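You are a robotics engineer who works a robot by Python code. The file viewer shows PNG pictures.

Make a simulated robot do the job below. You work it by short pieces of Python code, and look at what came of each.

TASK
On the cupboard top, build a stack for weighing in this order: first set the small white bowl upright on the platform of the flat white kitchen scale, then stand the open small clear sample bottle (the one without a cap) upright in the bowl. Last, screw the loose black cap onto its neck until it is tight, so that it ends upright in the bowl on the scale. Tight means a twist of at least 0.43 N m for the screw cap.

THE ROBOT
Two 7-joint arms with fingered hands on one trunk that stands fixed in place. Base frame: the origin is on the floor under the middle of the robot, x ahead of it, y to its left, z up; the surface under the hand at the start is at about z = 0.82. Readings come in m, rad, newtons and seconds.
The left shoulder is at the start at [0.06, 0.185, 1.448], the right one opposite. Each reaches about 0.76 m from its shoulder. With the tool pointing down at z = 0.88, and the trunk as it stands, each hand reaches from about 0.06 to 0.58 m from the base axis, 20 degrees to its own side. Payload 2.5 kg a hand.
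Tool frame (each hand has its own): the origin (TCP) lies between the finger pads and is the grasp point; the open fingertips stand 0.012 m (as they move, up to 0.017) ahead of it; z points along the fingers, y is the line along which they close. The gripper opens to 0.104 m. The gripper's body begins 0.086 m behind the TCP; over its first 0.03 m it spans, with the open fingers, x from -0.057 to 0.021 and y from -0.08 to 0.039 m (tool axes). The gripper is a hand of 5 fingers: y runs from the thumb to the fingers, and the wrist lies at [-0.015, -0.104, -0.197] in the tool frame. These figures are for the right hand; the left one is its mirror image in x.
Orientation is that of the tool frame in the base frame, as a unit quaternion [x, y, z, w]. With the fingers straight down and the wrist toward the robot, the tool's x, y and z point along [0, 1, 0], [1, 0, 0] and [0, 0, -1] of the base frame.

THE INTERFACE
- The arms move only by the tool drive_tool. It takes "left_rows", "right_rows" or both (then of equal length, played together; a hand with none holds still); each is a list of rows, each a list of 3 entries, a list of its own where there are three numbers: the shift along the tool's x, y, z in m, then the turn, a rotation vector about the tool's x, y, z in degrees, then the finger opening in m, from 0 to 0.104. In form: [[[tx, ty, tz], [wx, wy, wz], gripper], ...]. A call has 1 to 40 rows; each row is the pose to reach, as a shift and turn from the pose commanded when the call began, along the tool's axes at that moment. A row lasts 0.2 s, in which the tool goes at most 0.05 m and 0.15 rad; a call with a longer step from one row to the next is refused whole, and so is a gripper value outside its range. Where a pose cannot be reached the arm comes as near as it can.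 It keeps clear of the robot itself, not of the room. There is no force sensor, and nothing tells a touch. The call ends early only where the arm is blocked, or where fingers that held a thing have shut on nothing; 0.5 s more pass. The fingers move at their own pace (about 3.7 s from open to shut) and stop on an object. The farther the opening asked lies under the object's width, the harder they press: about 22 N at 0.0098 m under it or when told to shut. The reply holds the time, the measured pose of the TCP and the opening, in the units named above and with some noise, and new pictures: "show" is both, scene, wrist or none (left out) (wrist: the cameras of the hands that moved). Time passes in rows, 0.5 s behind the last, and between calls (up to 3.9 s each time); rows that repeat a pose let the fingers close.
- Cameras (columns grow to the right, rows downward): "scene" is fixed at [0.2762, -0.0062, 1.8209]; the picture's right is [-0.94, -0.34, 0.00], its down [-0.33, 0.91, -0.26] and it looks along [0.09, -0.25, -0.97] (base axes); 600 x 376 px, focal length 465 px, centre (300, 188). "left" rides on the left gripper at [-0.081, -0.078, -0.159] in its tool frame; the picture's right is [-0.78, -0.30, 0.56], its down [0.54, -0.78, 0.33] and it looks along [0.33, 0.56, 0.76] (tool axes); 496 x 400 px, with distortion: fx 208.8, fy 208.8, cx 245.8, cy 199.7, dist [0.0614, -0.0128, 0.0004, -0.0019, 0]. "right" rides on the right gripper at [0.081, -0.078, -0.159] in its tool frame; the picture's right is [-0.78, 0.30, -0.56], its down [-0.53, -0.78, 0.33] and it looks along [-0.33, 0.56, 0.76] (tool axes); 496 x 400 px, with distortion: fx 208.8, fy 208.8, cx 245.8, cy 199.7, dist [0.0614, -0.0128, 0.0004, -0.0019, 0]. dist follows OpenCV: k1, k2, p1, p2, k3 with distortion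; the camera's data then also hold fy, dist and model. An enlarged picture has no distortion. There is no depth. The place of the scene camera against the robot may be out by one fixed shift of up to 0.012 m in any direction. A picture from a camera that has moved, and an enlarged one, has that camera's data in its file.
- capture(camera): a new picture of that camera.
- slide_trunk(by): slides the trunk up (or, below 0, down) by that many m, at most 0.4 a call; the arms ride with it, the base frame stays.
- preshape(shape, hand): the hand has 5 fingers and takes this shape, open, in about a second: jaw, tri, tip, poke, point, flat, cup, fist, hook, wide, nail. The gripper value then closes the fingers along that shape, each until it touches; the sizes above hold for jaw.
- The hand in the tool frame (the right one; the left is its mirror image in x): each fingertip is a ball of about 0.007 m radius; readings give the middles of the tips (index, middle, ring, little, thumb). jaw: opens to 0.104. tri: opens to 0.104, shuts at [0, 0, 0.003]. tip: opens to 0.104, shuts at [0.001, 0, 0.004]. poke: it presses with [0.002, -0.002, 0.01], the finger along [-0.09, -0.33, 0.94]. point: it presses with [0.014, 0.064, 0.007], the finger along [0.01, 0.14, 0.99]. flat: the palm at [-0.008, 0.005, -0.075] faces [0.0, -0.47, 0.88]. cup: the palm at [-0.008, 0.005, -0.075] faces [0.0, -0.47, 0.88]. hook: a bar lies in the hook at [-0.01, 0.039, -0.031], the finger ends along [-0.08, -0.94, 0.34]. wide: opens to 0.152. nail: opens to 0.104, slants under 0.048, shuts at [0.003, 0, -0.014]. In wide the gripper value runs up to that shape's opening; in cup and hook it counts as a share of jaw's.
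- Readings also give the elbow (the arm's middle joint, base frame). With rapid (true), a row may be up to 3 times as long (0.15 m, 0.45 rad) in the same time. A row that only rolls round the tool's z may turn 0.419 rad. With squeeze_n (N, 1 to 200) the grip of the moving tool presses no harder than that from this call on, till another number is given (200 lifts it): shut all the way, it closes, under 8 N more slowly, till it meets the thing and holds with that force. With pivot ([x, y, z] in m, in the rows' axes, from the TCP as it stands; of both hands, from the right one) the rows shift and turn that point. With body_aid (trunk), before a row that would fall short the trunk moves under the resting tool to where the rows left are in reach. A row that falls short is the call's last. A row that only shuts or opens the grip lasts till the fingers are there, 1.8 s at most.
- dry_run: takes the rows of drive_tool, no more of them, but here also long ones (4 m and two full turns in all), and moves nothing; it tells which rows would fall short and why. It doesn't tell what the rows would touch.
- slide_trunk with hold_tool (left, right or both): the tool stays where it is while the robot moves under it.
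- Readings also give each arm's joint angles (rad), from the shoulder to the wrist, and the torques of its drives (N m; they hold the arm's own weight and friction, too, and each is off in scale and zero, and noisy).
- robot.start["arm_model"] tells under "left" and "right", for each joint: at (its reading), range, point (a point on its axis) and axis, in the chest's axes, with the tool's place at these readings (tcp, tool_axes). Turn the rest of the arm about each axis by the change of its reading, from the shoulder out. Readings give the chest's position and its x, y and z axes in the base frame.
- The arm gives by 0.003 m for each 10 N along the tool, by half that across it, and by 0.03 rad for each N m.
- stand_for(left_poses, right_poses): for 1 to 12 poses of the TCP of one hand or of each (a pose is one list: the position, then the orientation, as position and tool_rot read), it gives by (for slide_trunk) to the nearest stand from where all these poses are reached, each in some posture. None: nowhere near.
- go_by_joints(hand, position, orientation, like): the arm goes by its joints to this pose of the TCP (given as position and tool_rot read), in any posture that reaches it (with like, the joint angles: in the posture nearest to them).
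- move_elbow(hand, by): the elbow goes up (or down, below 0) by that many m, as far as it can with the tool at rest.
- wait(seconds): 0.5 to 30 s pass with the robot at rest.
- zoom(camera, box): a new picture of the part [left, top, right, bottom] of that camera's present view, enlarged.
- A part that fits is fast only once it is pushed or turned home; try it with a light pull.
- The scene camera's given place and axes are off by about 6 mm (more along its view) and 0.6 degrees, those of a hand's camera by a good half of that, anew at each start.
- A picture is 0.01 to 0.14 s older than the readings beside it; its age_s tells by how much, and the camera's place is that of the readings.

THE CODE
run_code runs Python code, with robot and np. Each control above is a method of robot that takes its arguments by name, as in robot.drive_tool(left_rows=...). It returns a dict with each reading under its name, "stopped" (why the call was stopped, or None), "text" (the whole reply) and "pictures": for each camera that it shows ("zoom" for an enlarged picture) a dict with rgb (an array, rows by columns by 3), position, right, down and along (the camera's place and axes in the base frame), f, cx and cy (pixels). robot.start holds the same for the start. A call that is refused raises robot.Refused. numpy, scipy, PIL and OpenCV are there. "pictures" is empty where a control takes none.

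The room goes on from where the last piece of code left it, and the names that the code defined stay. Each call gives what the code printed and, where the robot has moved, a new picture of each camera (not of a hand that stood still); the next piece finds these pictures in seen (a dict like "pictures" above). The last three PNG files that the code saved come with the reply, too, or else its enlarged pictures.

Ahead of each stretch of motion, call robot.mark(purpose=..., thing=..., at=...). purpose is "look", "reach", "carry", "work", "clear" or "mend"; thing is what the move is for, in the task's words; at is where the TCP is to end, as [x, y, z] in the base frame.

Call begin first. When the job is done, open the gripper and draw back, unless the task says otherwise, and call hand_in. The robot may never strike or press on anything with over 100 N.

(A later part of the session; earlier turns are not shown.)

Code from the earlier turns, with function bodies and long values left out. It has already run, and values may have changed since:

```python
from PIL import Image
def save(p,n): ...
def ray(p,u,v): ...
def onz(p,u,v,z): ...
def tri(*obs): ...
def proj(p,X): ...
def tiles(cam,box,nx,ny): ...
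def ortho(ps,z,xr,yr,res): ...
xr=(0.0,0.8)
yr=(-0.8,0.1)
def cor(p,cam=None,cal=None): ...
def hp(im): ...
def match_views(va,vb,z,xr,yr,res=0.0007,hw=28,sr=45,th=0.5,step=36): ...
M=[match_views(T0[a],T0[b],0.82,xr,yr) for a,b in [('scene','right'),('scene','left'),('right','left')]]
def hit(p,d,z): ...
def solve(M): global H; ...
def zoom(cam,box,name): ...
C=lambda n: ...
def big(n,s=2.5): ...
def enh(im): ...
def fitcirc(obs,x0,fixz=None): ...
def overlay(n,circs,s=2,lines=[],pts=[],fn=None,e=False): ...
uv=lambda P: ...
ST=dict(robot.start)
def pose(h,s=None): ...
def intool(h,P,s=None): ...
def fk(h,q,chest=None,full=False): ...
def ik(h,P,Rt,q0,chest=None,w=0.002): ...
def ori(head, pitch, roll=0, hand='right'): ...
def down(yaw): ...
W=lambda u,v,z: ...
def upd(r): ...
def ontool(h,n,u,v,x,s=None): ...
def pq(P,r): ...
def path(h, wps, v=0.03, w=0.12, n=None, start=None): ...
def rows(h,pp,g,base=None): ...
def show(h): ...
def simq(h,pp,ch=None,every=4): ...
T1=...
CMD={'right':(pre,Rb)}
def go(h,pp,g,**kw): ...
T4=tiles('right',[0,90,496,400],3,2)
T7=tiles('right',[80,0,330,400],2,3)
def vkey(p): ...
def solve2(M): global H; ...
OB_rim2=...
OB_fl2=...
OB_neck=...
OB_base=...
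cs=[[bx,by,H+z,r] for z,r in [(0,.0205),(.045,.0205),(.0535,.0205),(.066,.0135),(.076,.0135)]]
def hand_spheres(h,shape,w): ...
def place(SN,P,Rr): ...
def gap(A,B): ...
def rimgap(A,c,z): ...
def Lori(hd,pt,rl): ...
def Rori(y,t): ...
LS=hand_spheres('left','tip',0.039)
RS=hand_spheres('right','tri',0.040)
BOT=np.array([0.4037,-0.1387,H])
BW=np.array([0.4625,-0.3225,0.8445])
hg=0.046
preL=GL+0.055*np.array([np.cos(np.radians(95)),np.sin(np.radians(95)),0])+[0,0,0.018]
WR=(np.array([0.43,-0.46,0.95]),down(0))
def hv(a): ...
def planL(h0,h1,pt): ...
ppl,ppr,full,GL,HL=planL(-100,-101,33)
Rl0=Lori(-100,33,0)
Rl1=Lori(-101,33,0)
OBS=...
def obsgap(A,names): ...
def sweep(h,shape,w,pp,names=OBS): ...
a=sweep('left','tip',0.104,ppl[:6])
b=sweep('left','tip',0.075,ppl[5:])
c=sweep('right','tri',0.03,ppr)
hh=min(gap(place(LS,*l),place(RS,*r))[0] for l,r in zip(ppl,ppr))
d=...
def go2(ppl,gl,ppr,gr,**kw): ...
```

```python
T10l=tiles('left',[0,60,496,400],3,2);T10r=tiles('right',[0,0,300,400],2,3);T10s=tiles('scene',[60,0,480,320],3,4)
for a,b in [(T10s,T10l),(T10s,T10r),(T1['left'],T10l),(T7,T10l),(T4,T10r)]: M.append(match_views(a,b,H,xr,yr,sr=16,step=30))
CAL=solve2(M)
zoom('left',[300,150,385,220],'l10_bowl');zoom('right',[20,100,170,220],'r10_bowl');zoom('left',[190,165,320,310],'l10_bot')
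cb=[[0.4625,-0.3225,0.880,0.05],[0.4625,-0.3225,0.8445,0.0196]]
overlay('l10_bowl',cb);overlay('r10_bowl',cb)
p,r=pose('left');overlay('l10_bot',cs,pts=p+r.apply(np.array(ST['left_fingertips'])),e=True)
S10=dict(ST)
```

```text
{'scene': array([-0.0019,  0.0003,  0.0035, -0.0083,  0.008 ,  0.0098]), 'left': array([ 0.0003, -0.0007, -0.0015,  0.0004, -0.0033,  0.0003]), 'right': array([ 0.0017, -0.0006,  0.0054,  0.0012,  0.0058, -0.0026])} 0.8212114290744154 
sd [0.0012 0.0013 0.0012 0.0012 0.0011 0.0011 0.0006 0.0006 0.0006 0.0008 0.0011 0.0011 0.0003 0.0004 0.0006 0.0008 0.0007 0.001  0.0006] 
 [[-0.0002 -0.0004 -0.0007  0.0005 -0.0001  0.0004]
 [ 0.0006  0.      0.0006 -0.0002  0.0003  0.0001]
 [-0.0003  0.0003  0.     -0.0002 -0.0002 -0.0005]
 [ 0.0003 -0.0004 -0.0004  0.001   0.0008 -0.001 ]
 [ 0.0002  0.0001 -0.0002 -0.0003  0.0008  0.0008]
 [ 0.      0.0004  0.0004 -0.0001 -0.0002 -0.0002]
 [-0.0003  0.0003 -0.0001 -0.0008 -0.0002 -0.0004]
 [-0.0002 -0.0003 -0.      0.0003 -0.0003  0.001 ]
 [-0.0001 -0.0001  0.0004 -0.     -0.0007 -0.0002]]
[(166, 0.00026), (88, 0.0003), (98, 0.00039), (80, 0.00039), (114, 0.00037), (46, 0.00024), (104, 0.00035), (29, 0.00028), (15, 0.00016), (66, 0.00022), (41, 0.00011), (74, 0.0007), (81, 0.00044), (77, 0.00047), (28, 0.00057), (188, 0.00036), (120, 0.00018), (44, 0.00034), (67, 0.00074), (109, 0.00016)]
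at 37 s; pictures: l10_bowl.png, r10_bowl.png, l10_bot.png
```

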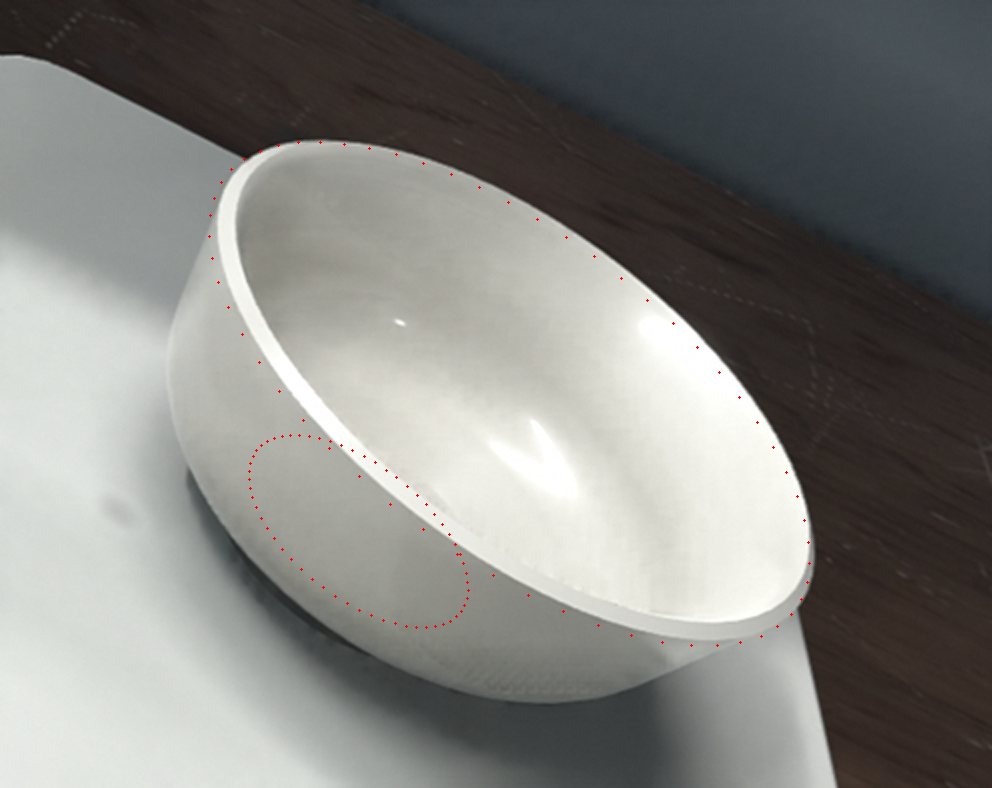

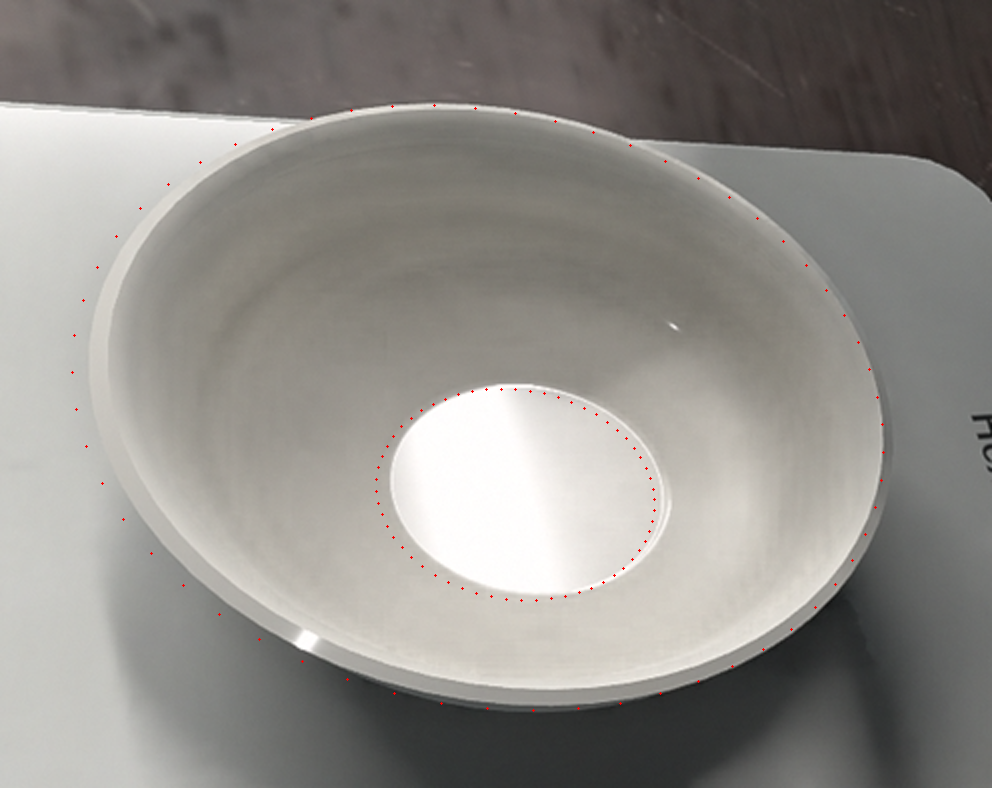

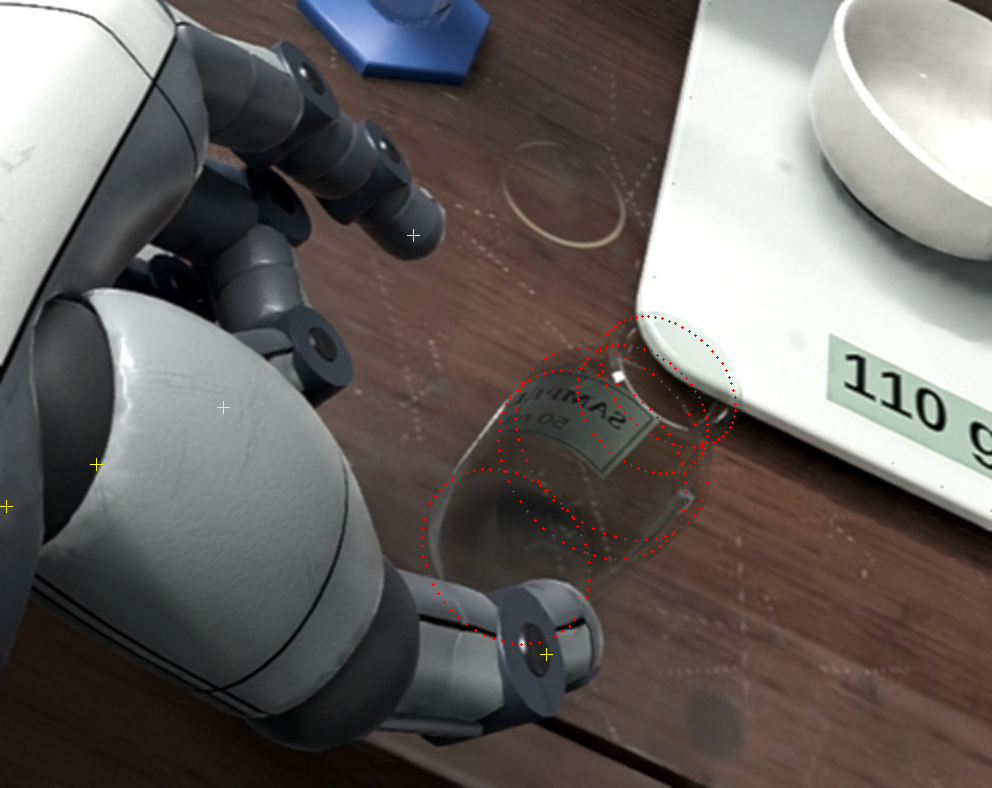

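```python
OB_rim2+=[('l10_bowl',2,[(320,139),(245,158),(218,225),(245,325),(330,438),(470,555),(600,620),(710,640),(795,605),(814,540),(765,415),(660,300),(520,195),(420,154)]),('r10_bowl',2,[(430,102),(290,126),(160,208),(88,360),(130,500),(250,621),(400,688),(540,705),(700,681),(840,582),(892,445),(850,310),(740,198),(600,128)])]
OB_fl2+=[('r10_bowl',2,[(515,383),(430,410),(391,480),(430,558),(540,596),(630,568),(670,500),(625,422)])]
rim2=fitcirc(OB_rim2,[.46,-.32,.88,.05]);fl2=fitcirc(OB_fl2,[.46,-.32,.845,.02]);print(rim2,fl2)
neck=fitcirc(OB_neck,[.4,-.14,.89,.015]);base=fitcirc(OB_base,[.4,-.14,H,.02]);print(neck,base)
for n,u,v,x in [('iPIP',308,78,-.0125),('iDIP',386,152,-.010),('mPIP',279,201,0.001),('mDIP',321,344,0.001),('rPIP',180,281,0.019),('tIP',535,650,-.009)]: print(n,ontool('left','l10_bot',u/2,v/2,x))
zoom('left',[400,90,496,185],'l10_rh');Image.fromarray(enh(big('l10_rh',2))).save('l10_rh.png')
BOT=np.array([base[0][0],base[0][1],H]);GL=BOT+[0,0,hg]-Rl0.apply([0,0,.0035])
pp=path('left',[(GL,Rl0)],v=0.012,start=CMD['left'])
go('left',pp,0.058);show('left');print(GL)
zoom('left',[190,165,320,310],'l11');p,r=pose('left');overlay('l11',cs,pts=p+r.apply(np.array(ST['left_fingertips'])),e=True)
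zoom('scene',[215,200,305,275],'s11');overlay('s11',cs[1:2],pts=p+r.apply(np.array(ST['left_fingertips'])),e=True)
```

```text
(array([ 0.4627, -0.323 ,  0.881 ,  0.0499]), np.float64(0.0018462225349422379)) (array([ 0.4626, -0.3232,  0.8458,  0.0197]), np.float64(0.0019943328403292694))
(array([ 0.4035, -0.1391,  0.8993,  0.0134]), np.float64(0.0009396939027006366)) (array([ 0.4037, -0.1391,  0.8229,  0.0206]), np.float64(0.0006337472051411094))
iPIP [-0.0125  0.0471 -0.0355]
iDIP [-0.01    0.0438 -0.0128]
mPIP [ 0.001   0.032  -0.0327]
mDIP [ 0.001   0.0052 -0.032 ]
rPIP [ 0.019   0.0256 -0.0387]
tIP [-0.009  -0.0436 -0.0179]
left [ 0.4067 -0.1352  0.8664] z [-0.1461 -0.8241 -0.5473] w 0.0573 
 q [0.625, 0.442, -1.248, 1.709, -2.69, 0.429, -1.635] 
 tq [7.2, -1.44, 3.05, 3.81, -0.28, -1.04, 0.02] elbow [0.2131, 0.2862, 0.9891] chest [-0.0002, 0.0005, 1.1876] 
 tips [[-0.001, 0.0357, 0.0038], [0.0089, -0.0044, -0.0471], [0.025, -0.0076, -0.0543], [0.0377, -0.0075, -0.0623], [0.0, -0.0375, 0.003]]
[ 0.4042 -0.1362  0.8691]
at 39 s; pictures: scene, left, l10_rh.png, l11.png, s11.png
```

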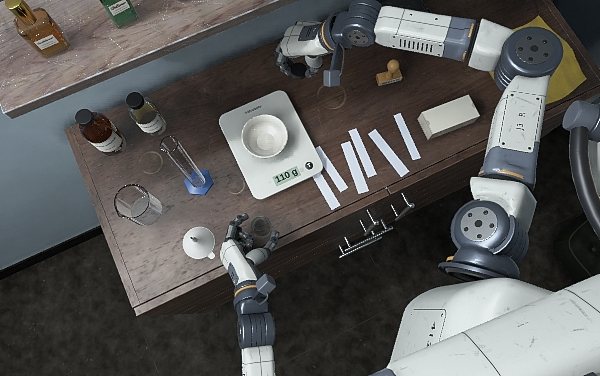

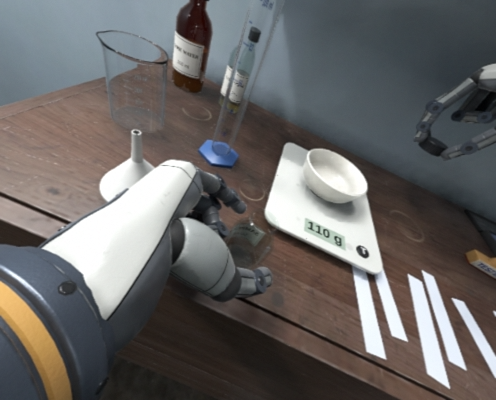

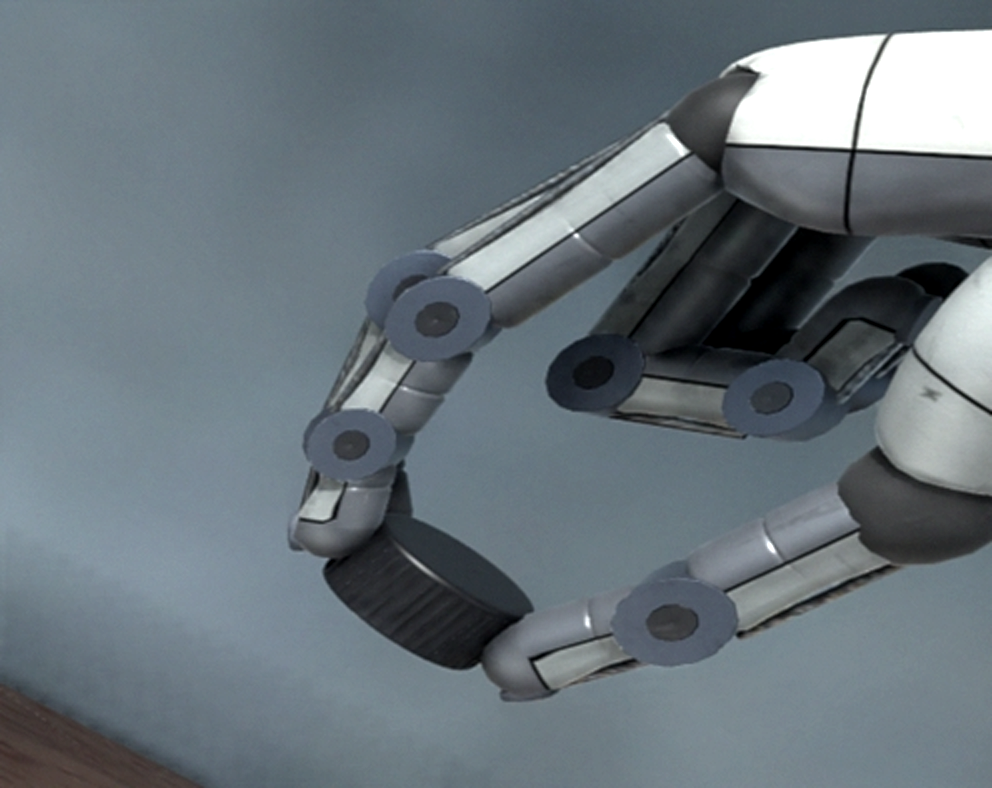

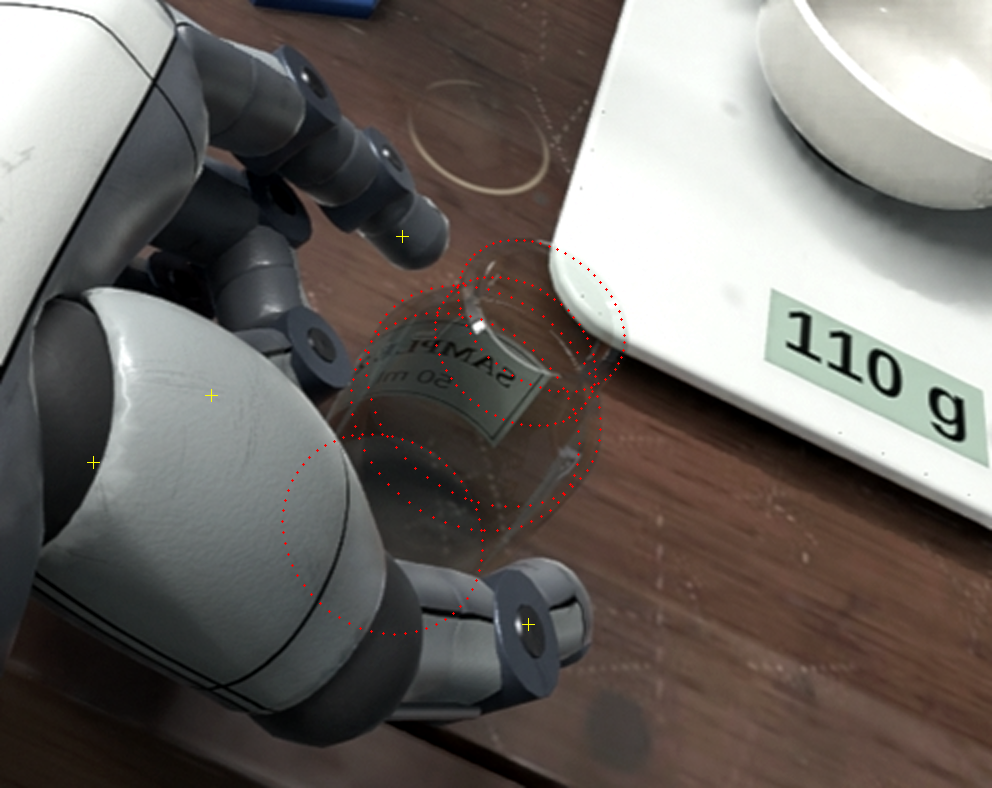

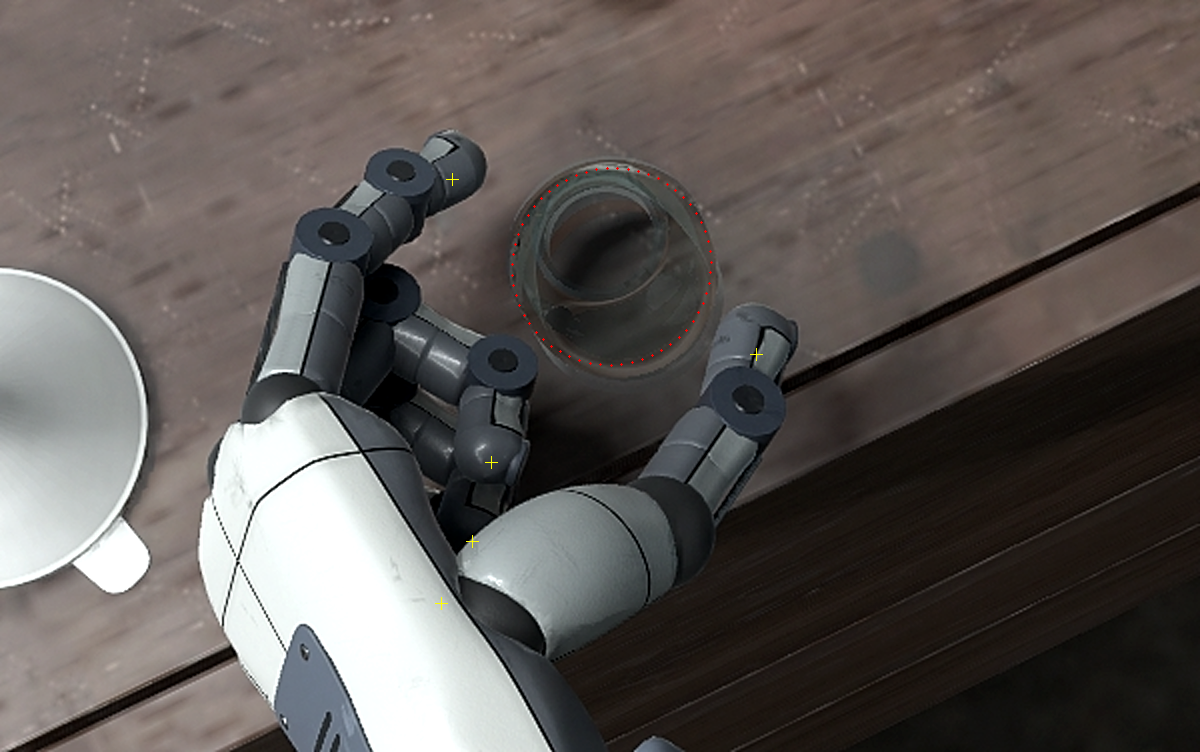

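```python
CMD['left']=(np.array([0.4065,-0.1358,0.867]),Rl0)
go('left',[(GL,Rl0)]*6,[0.052,0.046,0.04,0.034,0.03,0.03],squeeze_n=12);show('left');print(GL)
S12=dict(ST)
zoom('left',[190,165,320,310],'l12');p,r=pose('left');overlay('l12',cs,pts=p+r.apply(np.array(ST['left_fingertips'])),e=True)
zoom('scene',[215,200,305,275],'s12');overlay('s12',cs[1:2],pts=p+r.apply(np.array(ST['left_fingertips'])),e=True)
```

```text
left [ 0.4039 -0.136   0.8694] z [-0.1457 -0.8265 -0.5438] w 0.037 
 q [0.602, 0.436, -1.22, 1.721, -2.679, 0.445, -1.669] 
 tq [7.52, -1.01, 2.63, 3.71, -0.14, -1.08, -0.05] elbow [0.2105, 0.2817, 0.9863] chest [-0.0002, 0.0005, 1.1878] 
 tips [[0.0002, 0.0246, 0.0043], [0.0092, -0.0042, -0.0567], [0.0245, -0.0062, -0.0644], [0.0357, -0.0073, -0.0688], [0.0001, -0.0256, 0.0021]]
[ 0.4042 -0.1362  0.8691]
at 41 s; pictures: scene, left, l12.png, s12.png
```

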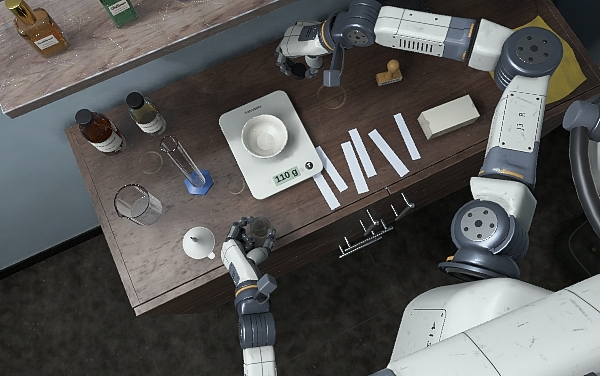

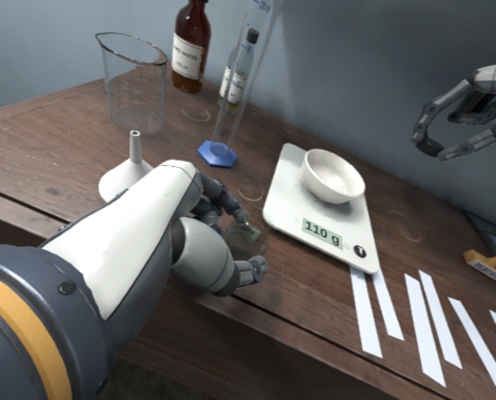

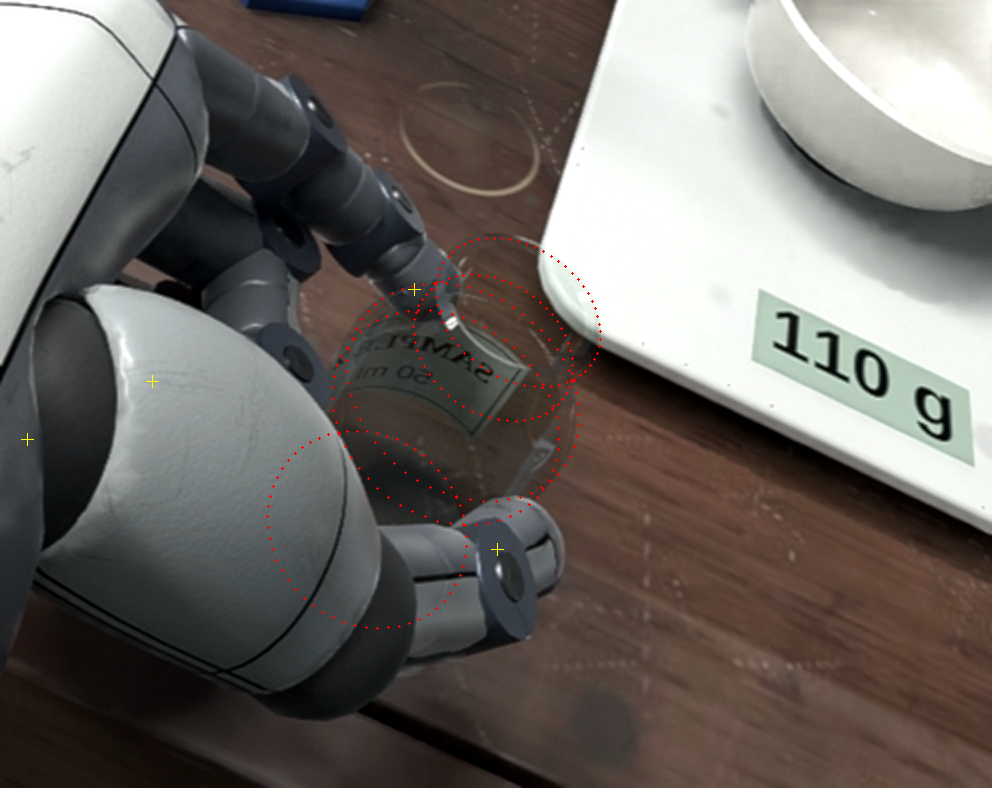

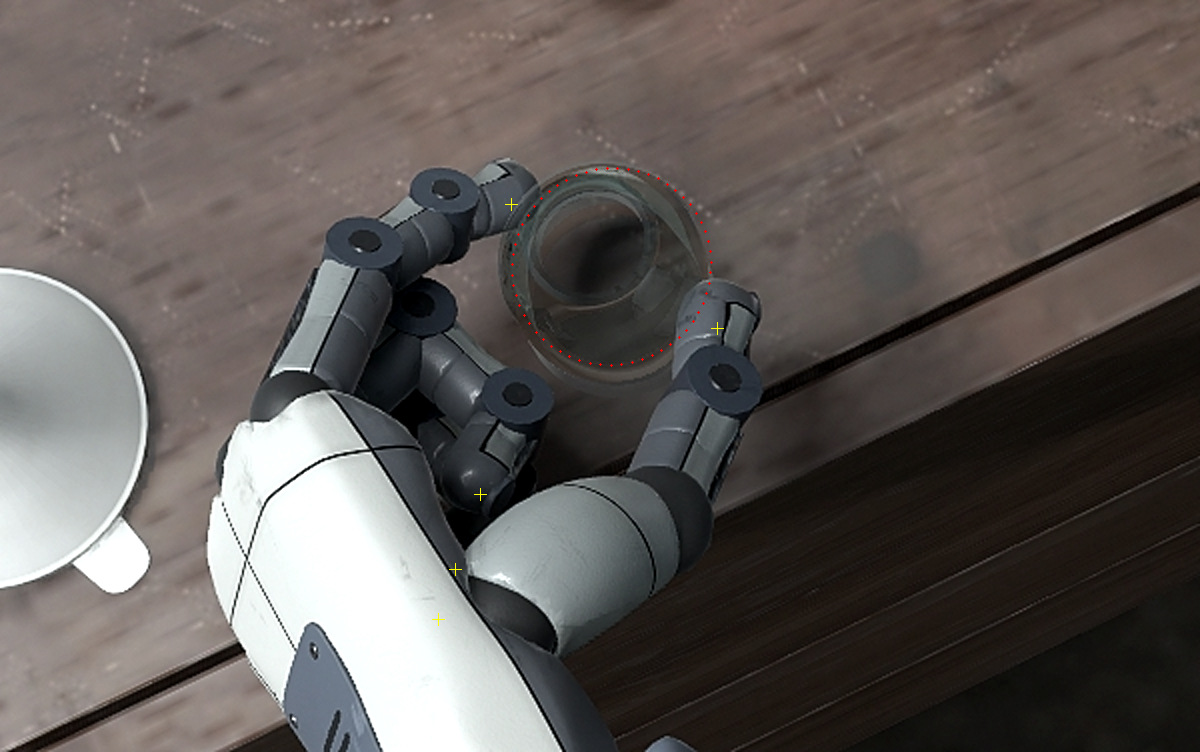

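```python
BW=np.array([0.4627,-0.3231,0.8458])
botT=intool('left',BOT+[0.0012,0.001,0],S12);print(botT)
HL=BW-Rl1.apply(botT)
pp=path('left',[(GL+[0.003,-0.006,0.04],Rl0),(GL*0.55+HL*0.45+[0,0,0.07],Rl0),(HL+[-0.004,0.012,0.052],Rl1),(HL+[0,0,0.014],Rl1)],v=0.018,start=CMD['left'])
print(sweep('left','tip',0.04,pp),min(gap(place(LS,*l),place(RS,*WR))[0] for l in pp))
print([(round(float(np.linalg.norm((p+r.apply(botT)-BW)[:2])),3),round(float((p+r.apply(botT))[2]),3)) for p,r in pp])
d=robot.dry_run(left_rows=rows('left',pp+[(HL,Rl1)],0.03,CMD['left']))['text'];print(len(pp),d)
if 'every row' in d:
    robot.mark(purpose='carry',thing='open small clear sample bottle',at=HL.tolist())
    go('left',pp,0.03);show('left');print(pp[-1][0])
    p,r=pose('left');b=p+r.apply(botT);print(b)
    def botc(b): return [[b[0],b[1],b[2]+z,r] for z,r in [(0.001,.0205),(.0535,.0205),(.0775,.0135)]]
    zoom('left',[190,165,320,310],'l13');overlay('l13',botc(b))
    zoom('right',[0,60,190,220],'r13');overlay('r13',botc(b))
    zoom('scene',[220,100,310,190],'s13');overlay('s13',botc(b))
```

```text
[0.0394 0.0014 0.0278]
{'cyl': 0.061, 'funnel': 0.072, 'funnelb': 0.051, 'beaker': 0.148, 'bottle': -0.002, 'bowl': 0.013} 0.11541218441433468
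[(0.193, 0.828), (0.192, 0.841), (0.188, 0.857), (0.182, 0.869), (0.169, 0.88), (0.152, 0.89), (0.133, 0.898), (0.114, 0.902), (0.096, 0.902), (0.076, 0.902), (0.055, 0.901), (0.036, 0.9), (0.02, 0.899), (0.011, 0.897), (0.004, 0.882), (0.001, 0.867), (0.0, 0.86)]
17 every row is in reach
left fingertips at the last pose, as now bent (base frame): [[0.484, -0.329, 0.892], [0.467, -0.269, 0.918], [0.467, -0.254, 0.908], [0.468, -0.244, 0.902], [0.434, -0.319, 0.893]]
left [ 0.4593 -0.3207  0.9081] z [-0.1603 -0.8236 -0.544 ] w 0.0364 
 q [1.018, -0.248, -1.496, 0.915, -2.581, 0.33, -1.438] 
 tq [9.18, -4.28, 2.87, 3.1, -0.27, -1.02, -0.04] elbow [0.2792, 0.0969, 1.0563] chest [-0.0001, 0.0004, 1.1876] 
 tips [[-0.0018, 0.025, 0.0041], [0.0096, -0.0021, -0.0592], [0.0253, -0.0048, -0.0652], [0.0375, -0.0052, -0.0693], [0.0013, -0.0254, 0.0027]]
[ 0.4617 -0.3211  0.908 ]
[ 0.4601 -0.3227  0.8599]
at 45 s; pictures: scene, left, l13.png, r13.png, s13.png
```

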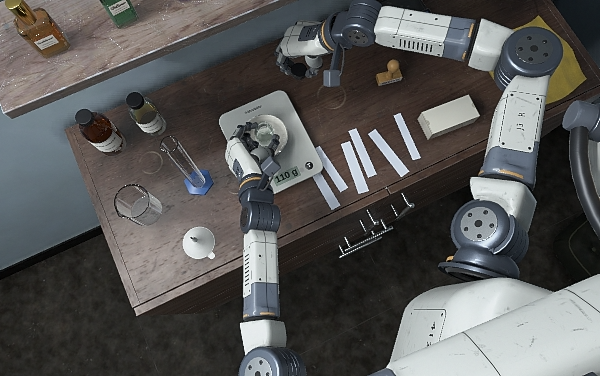

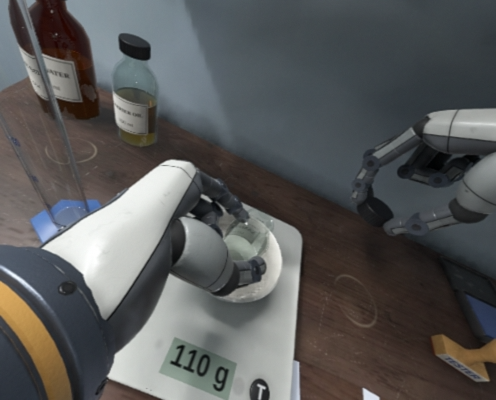

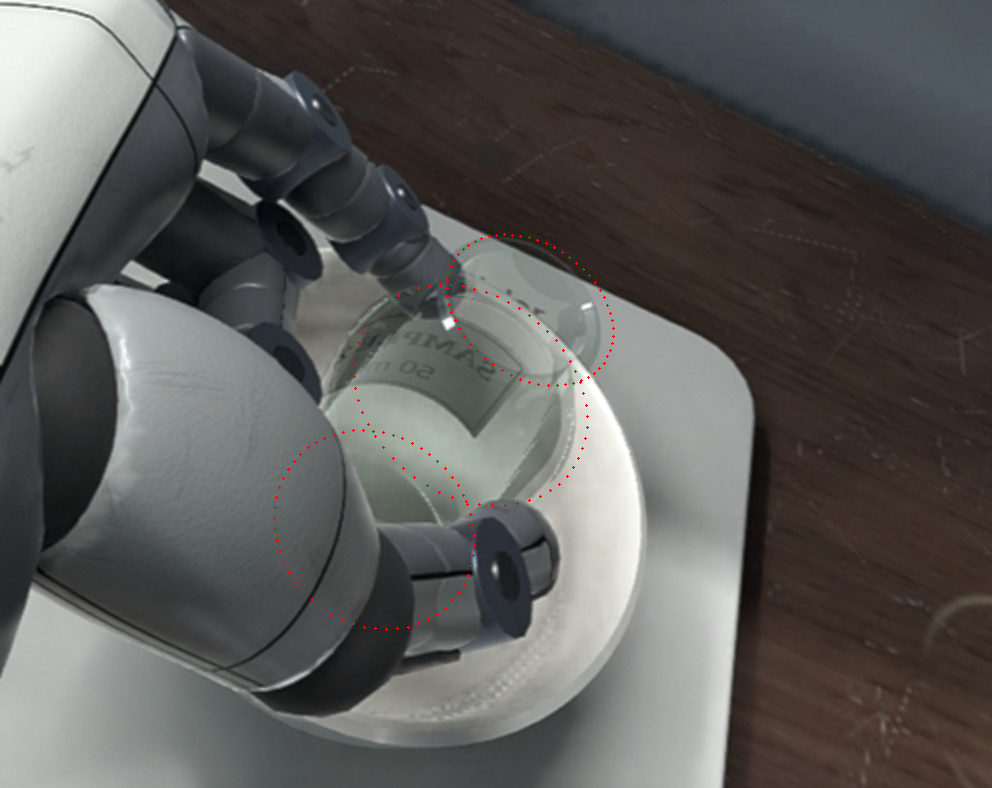

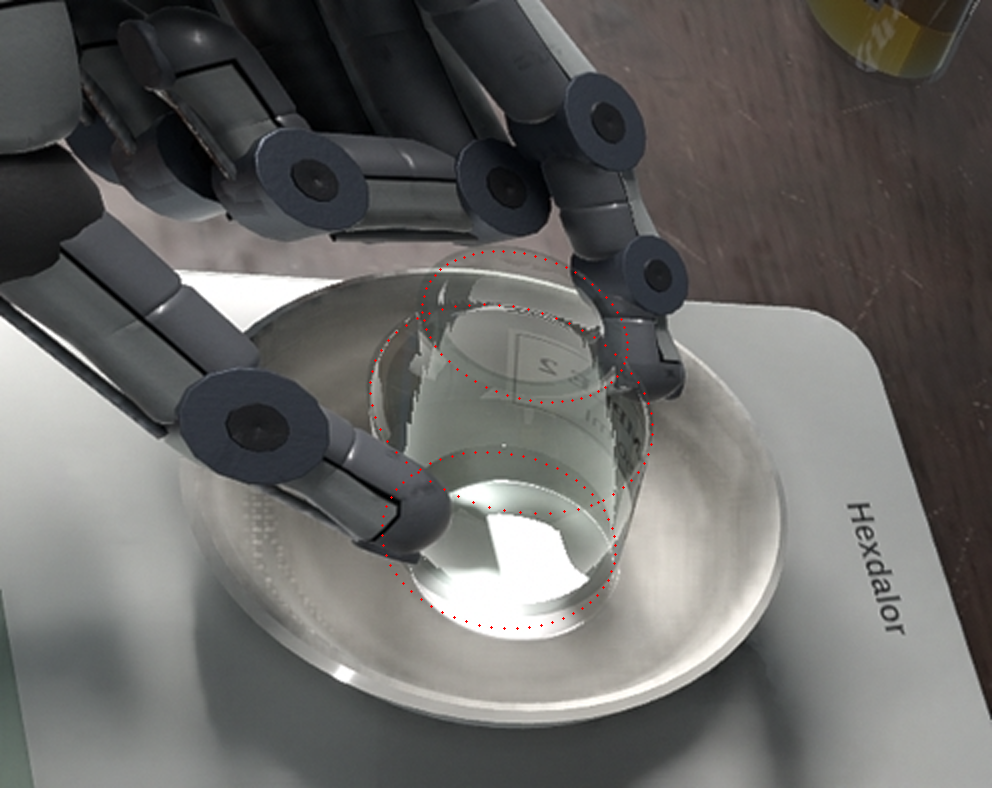

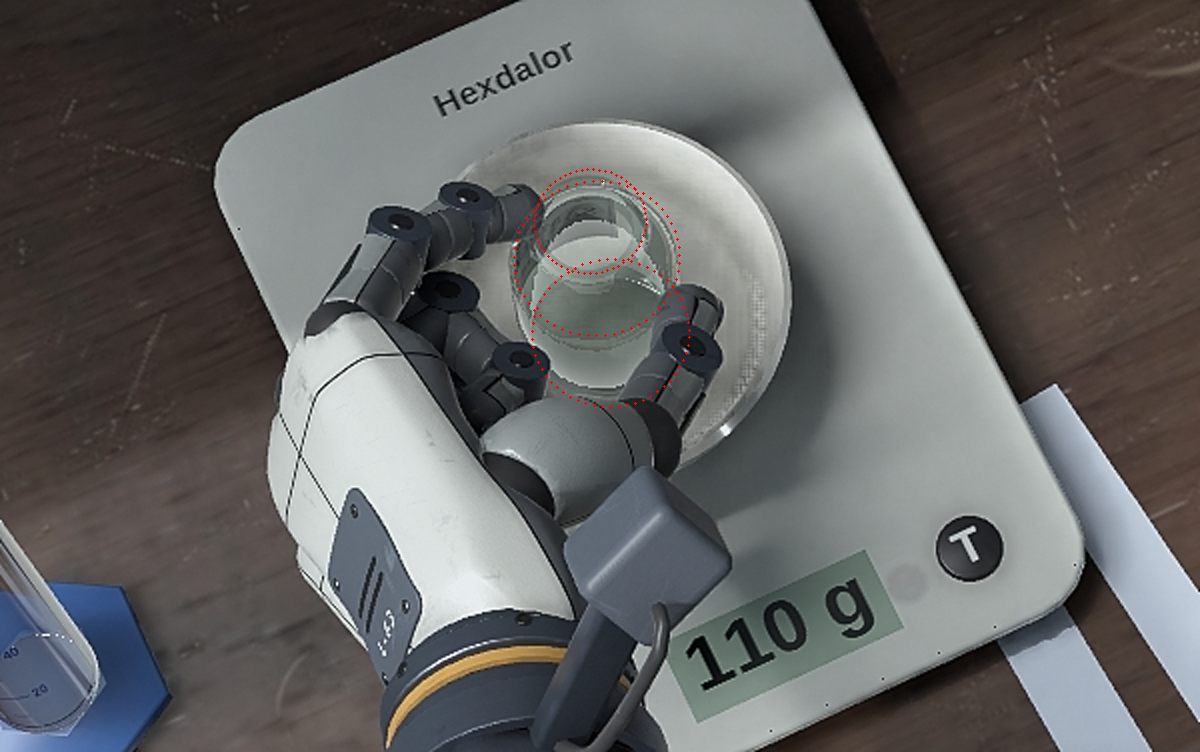

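```python
flc=[[BW[0],BW[1],BW[2],0.0197]]
zoom('right',[55,100,140,198],'r13b');overlay('r13b',flc)
zoom('scene',[245,116,285,152],'s13b');overlay('s13b',flc,e=True)
```

```text
at 45 s; pictures: r13b.png, s13b.png
```

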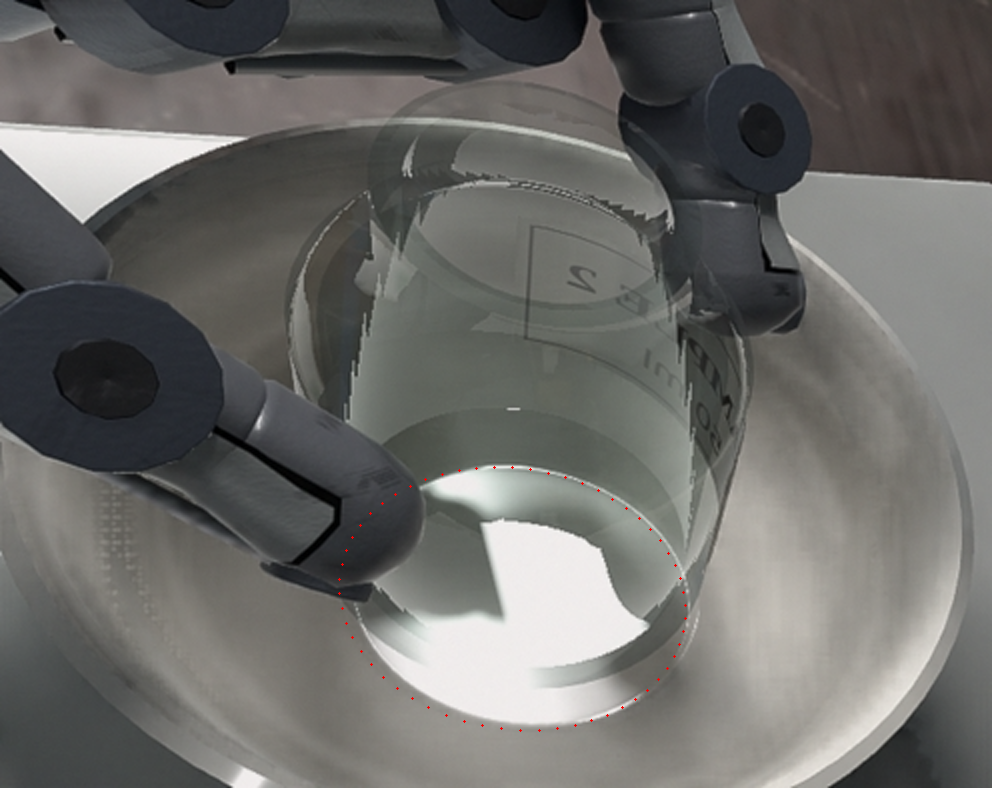

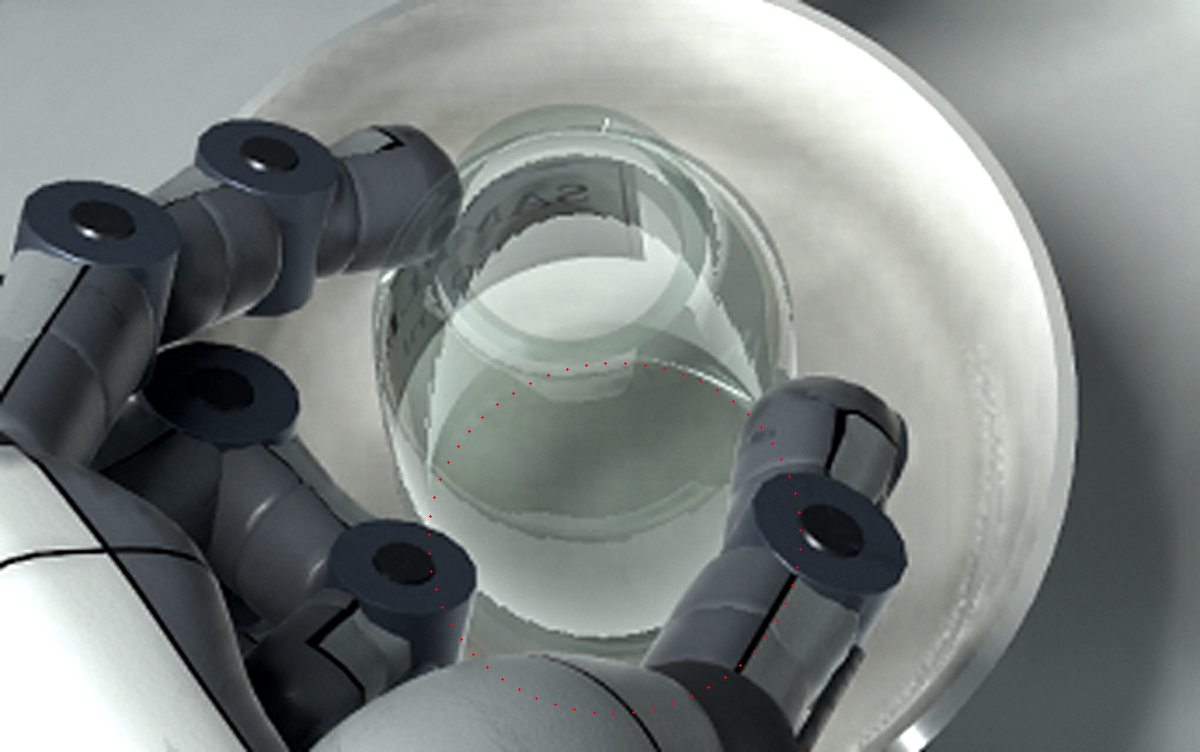

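```python
print('base',onz(C('r13b'),522/2,547/2,0.861),onz(C('s13b'),605/2,475/2,0.861))
print('floor',onz(C('r13b'),523/2,594/2,BW[2]),onz(C('s13b'),617/2,535/2,BW[2]))
print('neck',tri((C('r13b'),522/2,207/2),(C('s13b'),573/2,235/2),(C('l13'),522/2,312/2)))
```

```text
base [ 0.4623 -0.3227  0.861 ] [ 0.4631 -0.3243  0.861 ]
floor [ 0.4631 -0.3231  0.8458] [ 0.4625 -0.3234  0.8458]
neck (array([ 0.4595, -0.3208,  0.9372]), [0.0006, 0.0004, 0.0002])
at 45 s; pictures: none, as the robot has not moved
```

```python
P=CMD['left'][0]+np.array([0.0003,0,-0.0135])
pp=path('left',[(P,Rl1)],v=0.004,start=CMD['left'])
go('left',pp,0.03);show('left');print(P)
zoom('right',[20,70,170,215],'r14');overlay('r14',flc)
zoom('scene',[220,100,310,190],'s14');overlay('s14',flc)
```

```text
left [ 0.4617 -0.321   0.8946] z [-0.1603 -0.8236 -0.544 ] w 0.0369 
 q [1.0, -0.267, -1.513, 0.855, -2.573, 0.283, -1.452] 
 tq [9.49, -4.51, 2.48, 2.45, -0.14, -1.15, -0.07] elbow [0.2765, 0.0919, 1.051] chest [-0.0002, 0.0005, 1.1876] 
 tips [[-0.0018, 0.025, 0.0041], [0.0096, -0.0021, -0.0592], [0.0253, -0.0048, -0.0652], [0.0375, -0.0052, -0.0693], [0.0005, -0.027, 0.0025]]
[ 0.462  -0.3211  0.8945]
at 46 s; pictures: scene, left, r14.png, s14.png
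```

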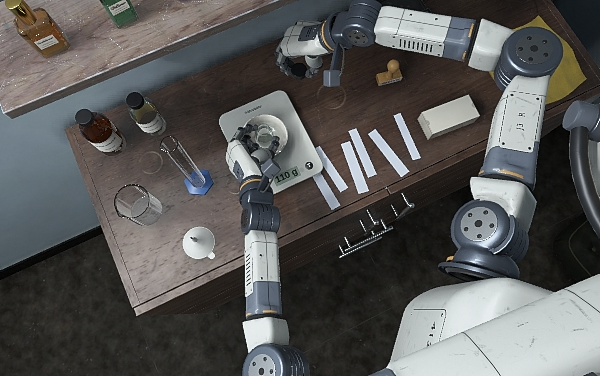

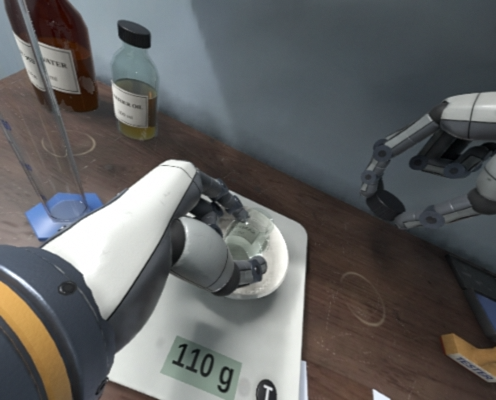

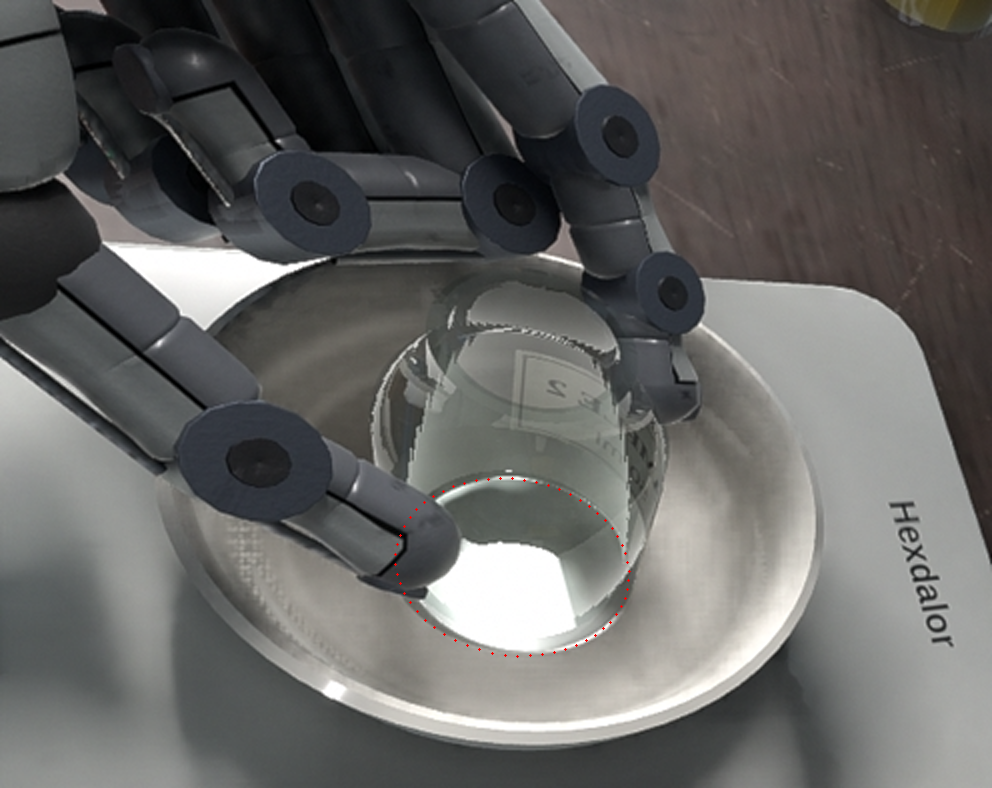

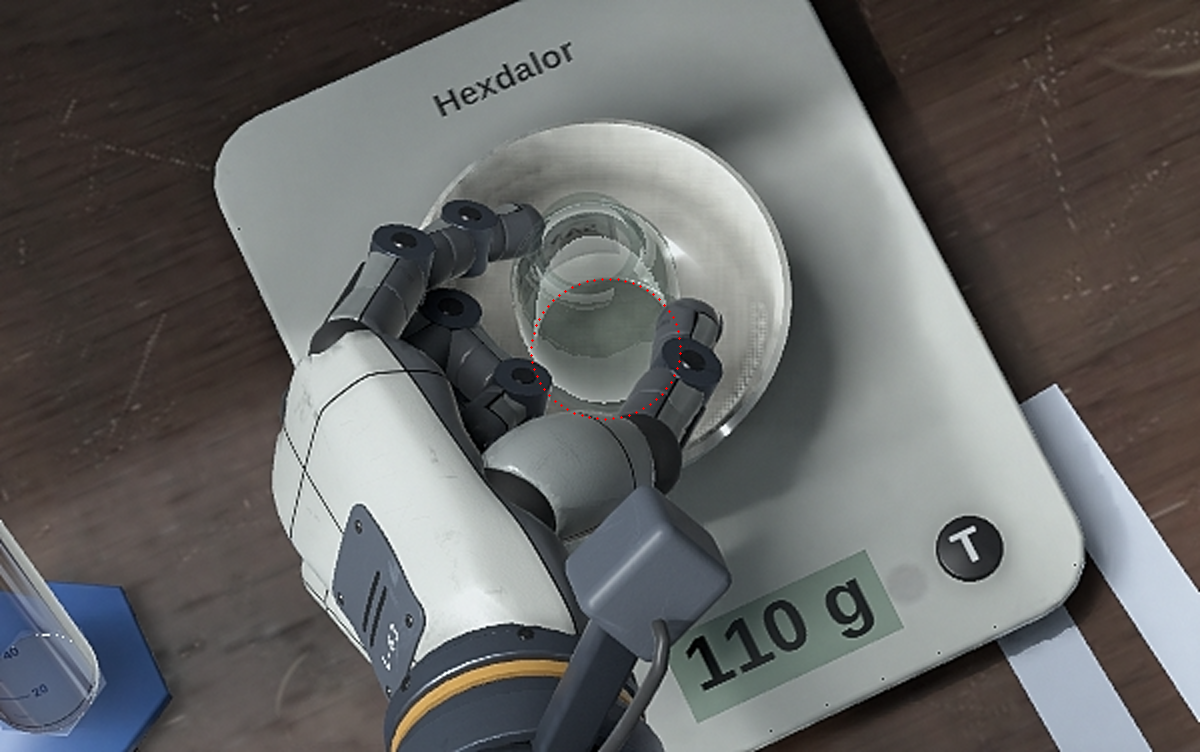

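```python
P=CMD['left'][0]+np.array([0.0003,0,-0.002])
go('left',[(P+[0,0,0.001],Rl1),(P,Rl1)],0.03);show('left');print(P)
zoom('scene',[220,100,310,190],'s15');overlay('s15',flc)
print(rimgap(place(hand_spheres('left','tip',0.05),*pose('left')),BW[:2],0.881))
```

```text
left [ 0.4605 -0.3207  0.8946] z [-0.1603 -0.8236 -0.544 ] w 0.0366 
 q [1.0, -0.271, -1.515, 0.848, -2.571, 0.278, -1.454] 
 tq [9.21, -4.27, 1.88, 2.54, -0.04, -0.99, -0.21] elbow [0.2765, 0.0919, 1.051] chest [-0.0002, 0.0005, 1.1877] 
 tips [[-0.0018, 0.025, 0.0041], [0.0096, -0.0021, -0.0592], [0.0253, -0.0048, -0.0652], [0.0375, -0.0052, -0.0693], [0.0005, -0.027, 0.0025]]
[ 0.4623 -0.3211  0.8925]
(np.float64(0.004156423608795586), 'ring')
at 47 s; pictures: scene, s15.png
```

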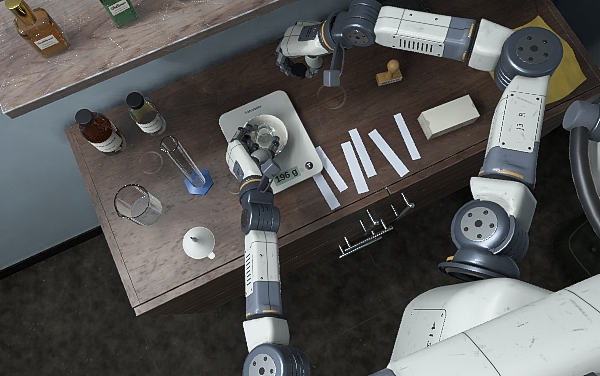

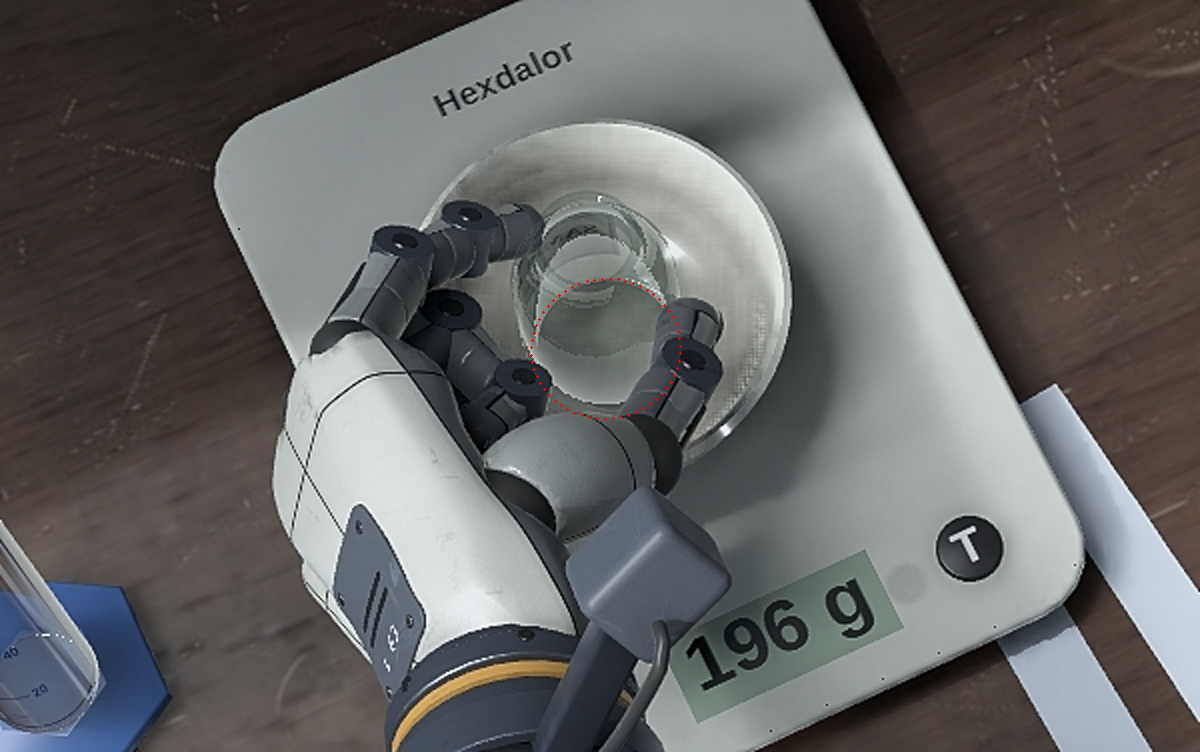

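```python
robot.mark(purpose='clear',thing='open small clear sample bottle',at=CMD['left'][0].tolist())
go('left',[CMD['left']]*5,[0.036,0.041,0.046,0.052,0.056]);show('left');show('right')
S16=dict(ST)
zoom('scene',[220,100,310,190],'s16');overlay('s16',botc(BW))
zoom('left',[350,150,450,245],'l16_cap');Image.fromarray(enh(big('l16_cap',2))).save('l16_cap.png')
zoom('right',[210,205,275,270],'r16_cap');Image.fromarray(enh(big('r16_cap',2))).save('r16_cap.png')
```

```text
left [ 0.4603 -0.3214  0.8931] z [-0.1582 -0.8224 -0.5465] w 0.0558 
 q [0.998, -0.271, -1.515, 0.845, -2.571, 0.278, -1.454] 
 tq [9.59, -3.83, 2.14, 2.54, -0.09, -1.05, -0.1] elbow [0.2738, 0.091, 1.054] chest [-0.0002, 0.0005, 1.1876] 
 tips [[0.0003, 0.0353, 0.004], [0.009, -0.0031, -0.0484], [0.0249, -0.007, -0.0519], [0.0377, -0.0069, -0.0634], [-0.0002, -0.0365, 0.0032]]
right [ 0.4311 -0.4585  0.9494] z [-0.0014 -0.0014 -1.    ] w 0.0287 
 q [0.871, 1.621, -1.054, 1.621, 1.585, -0.742, 0.012] 
 tq [5.68, 5.29, 5.35, 0.17, 0.02, 0.69, 0.02] elbow [0.0683, -0.454, 1.1951] chest [-0.0002, 0.0005, 1.1876] 
 tips [[0.0085, 0.0207, 0.0034], [-0.0094, 0.0205, 0.004], [-0.0243, -0.0042, -0.0664], [-0.0362, -0.0056, -0.0697], [0.0005, -0.02, 0.0028]]
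at 49 s; pictures: scene, left, s16.png, l16_cap.png, r16_cap.png
```

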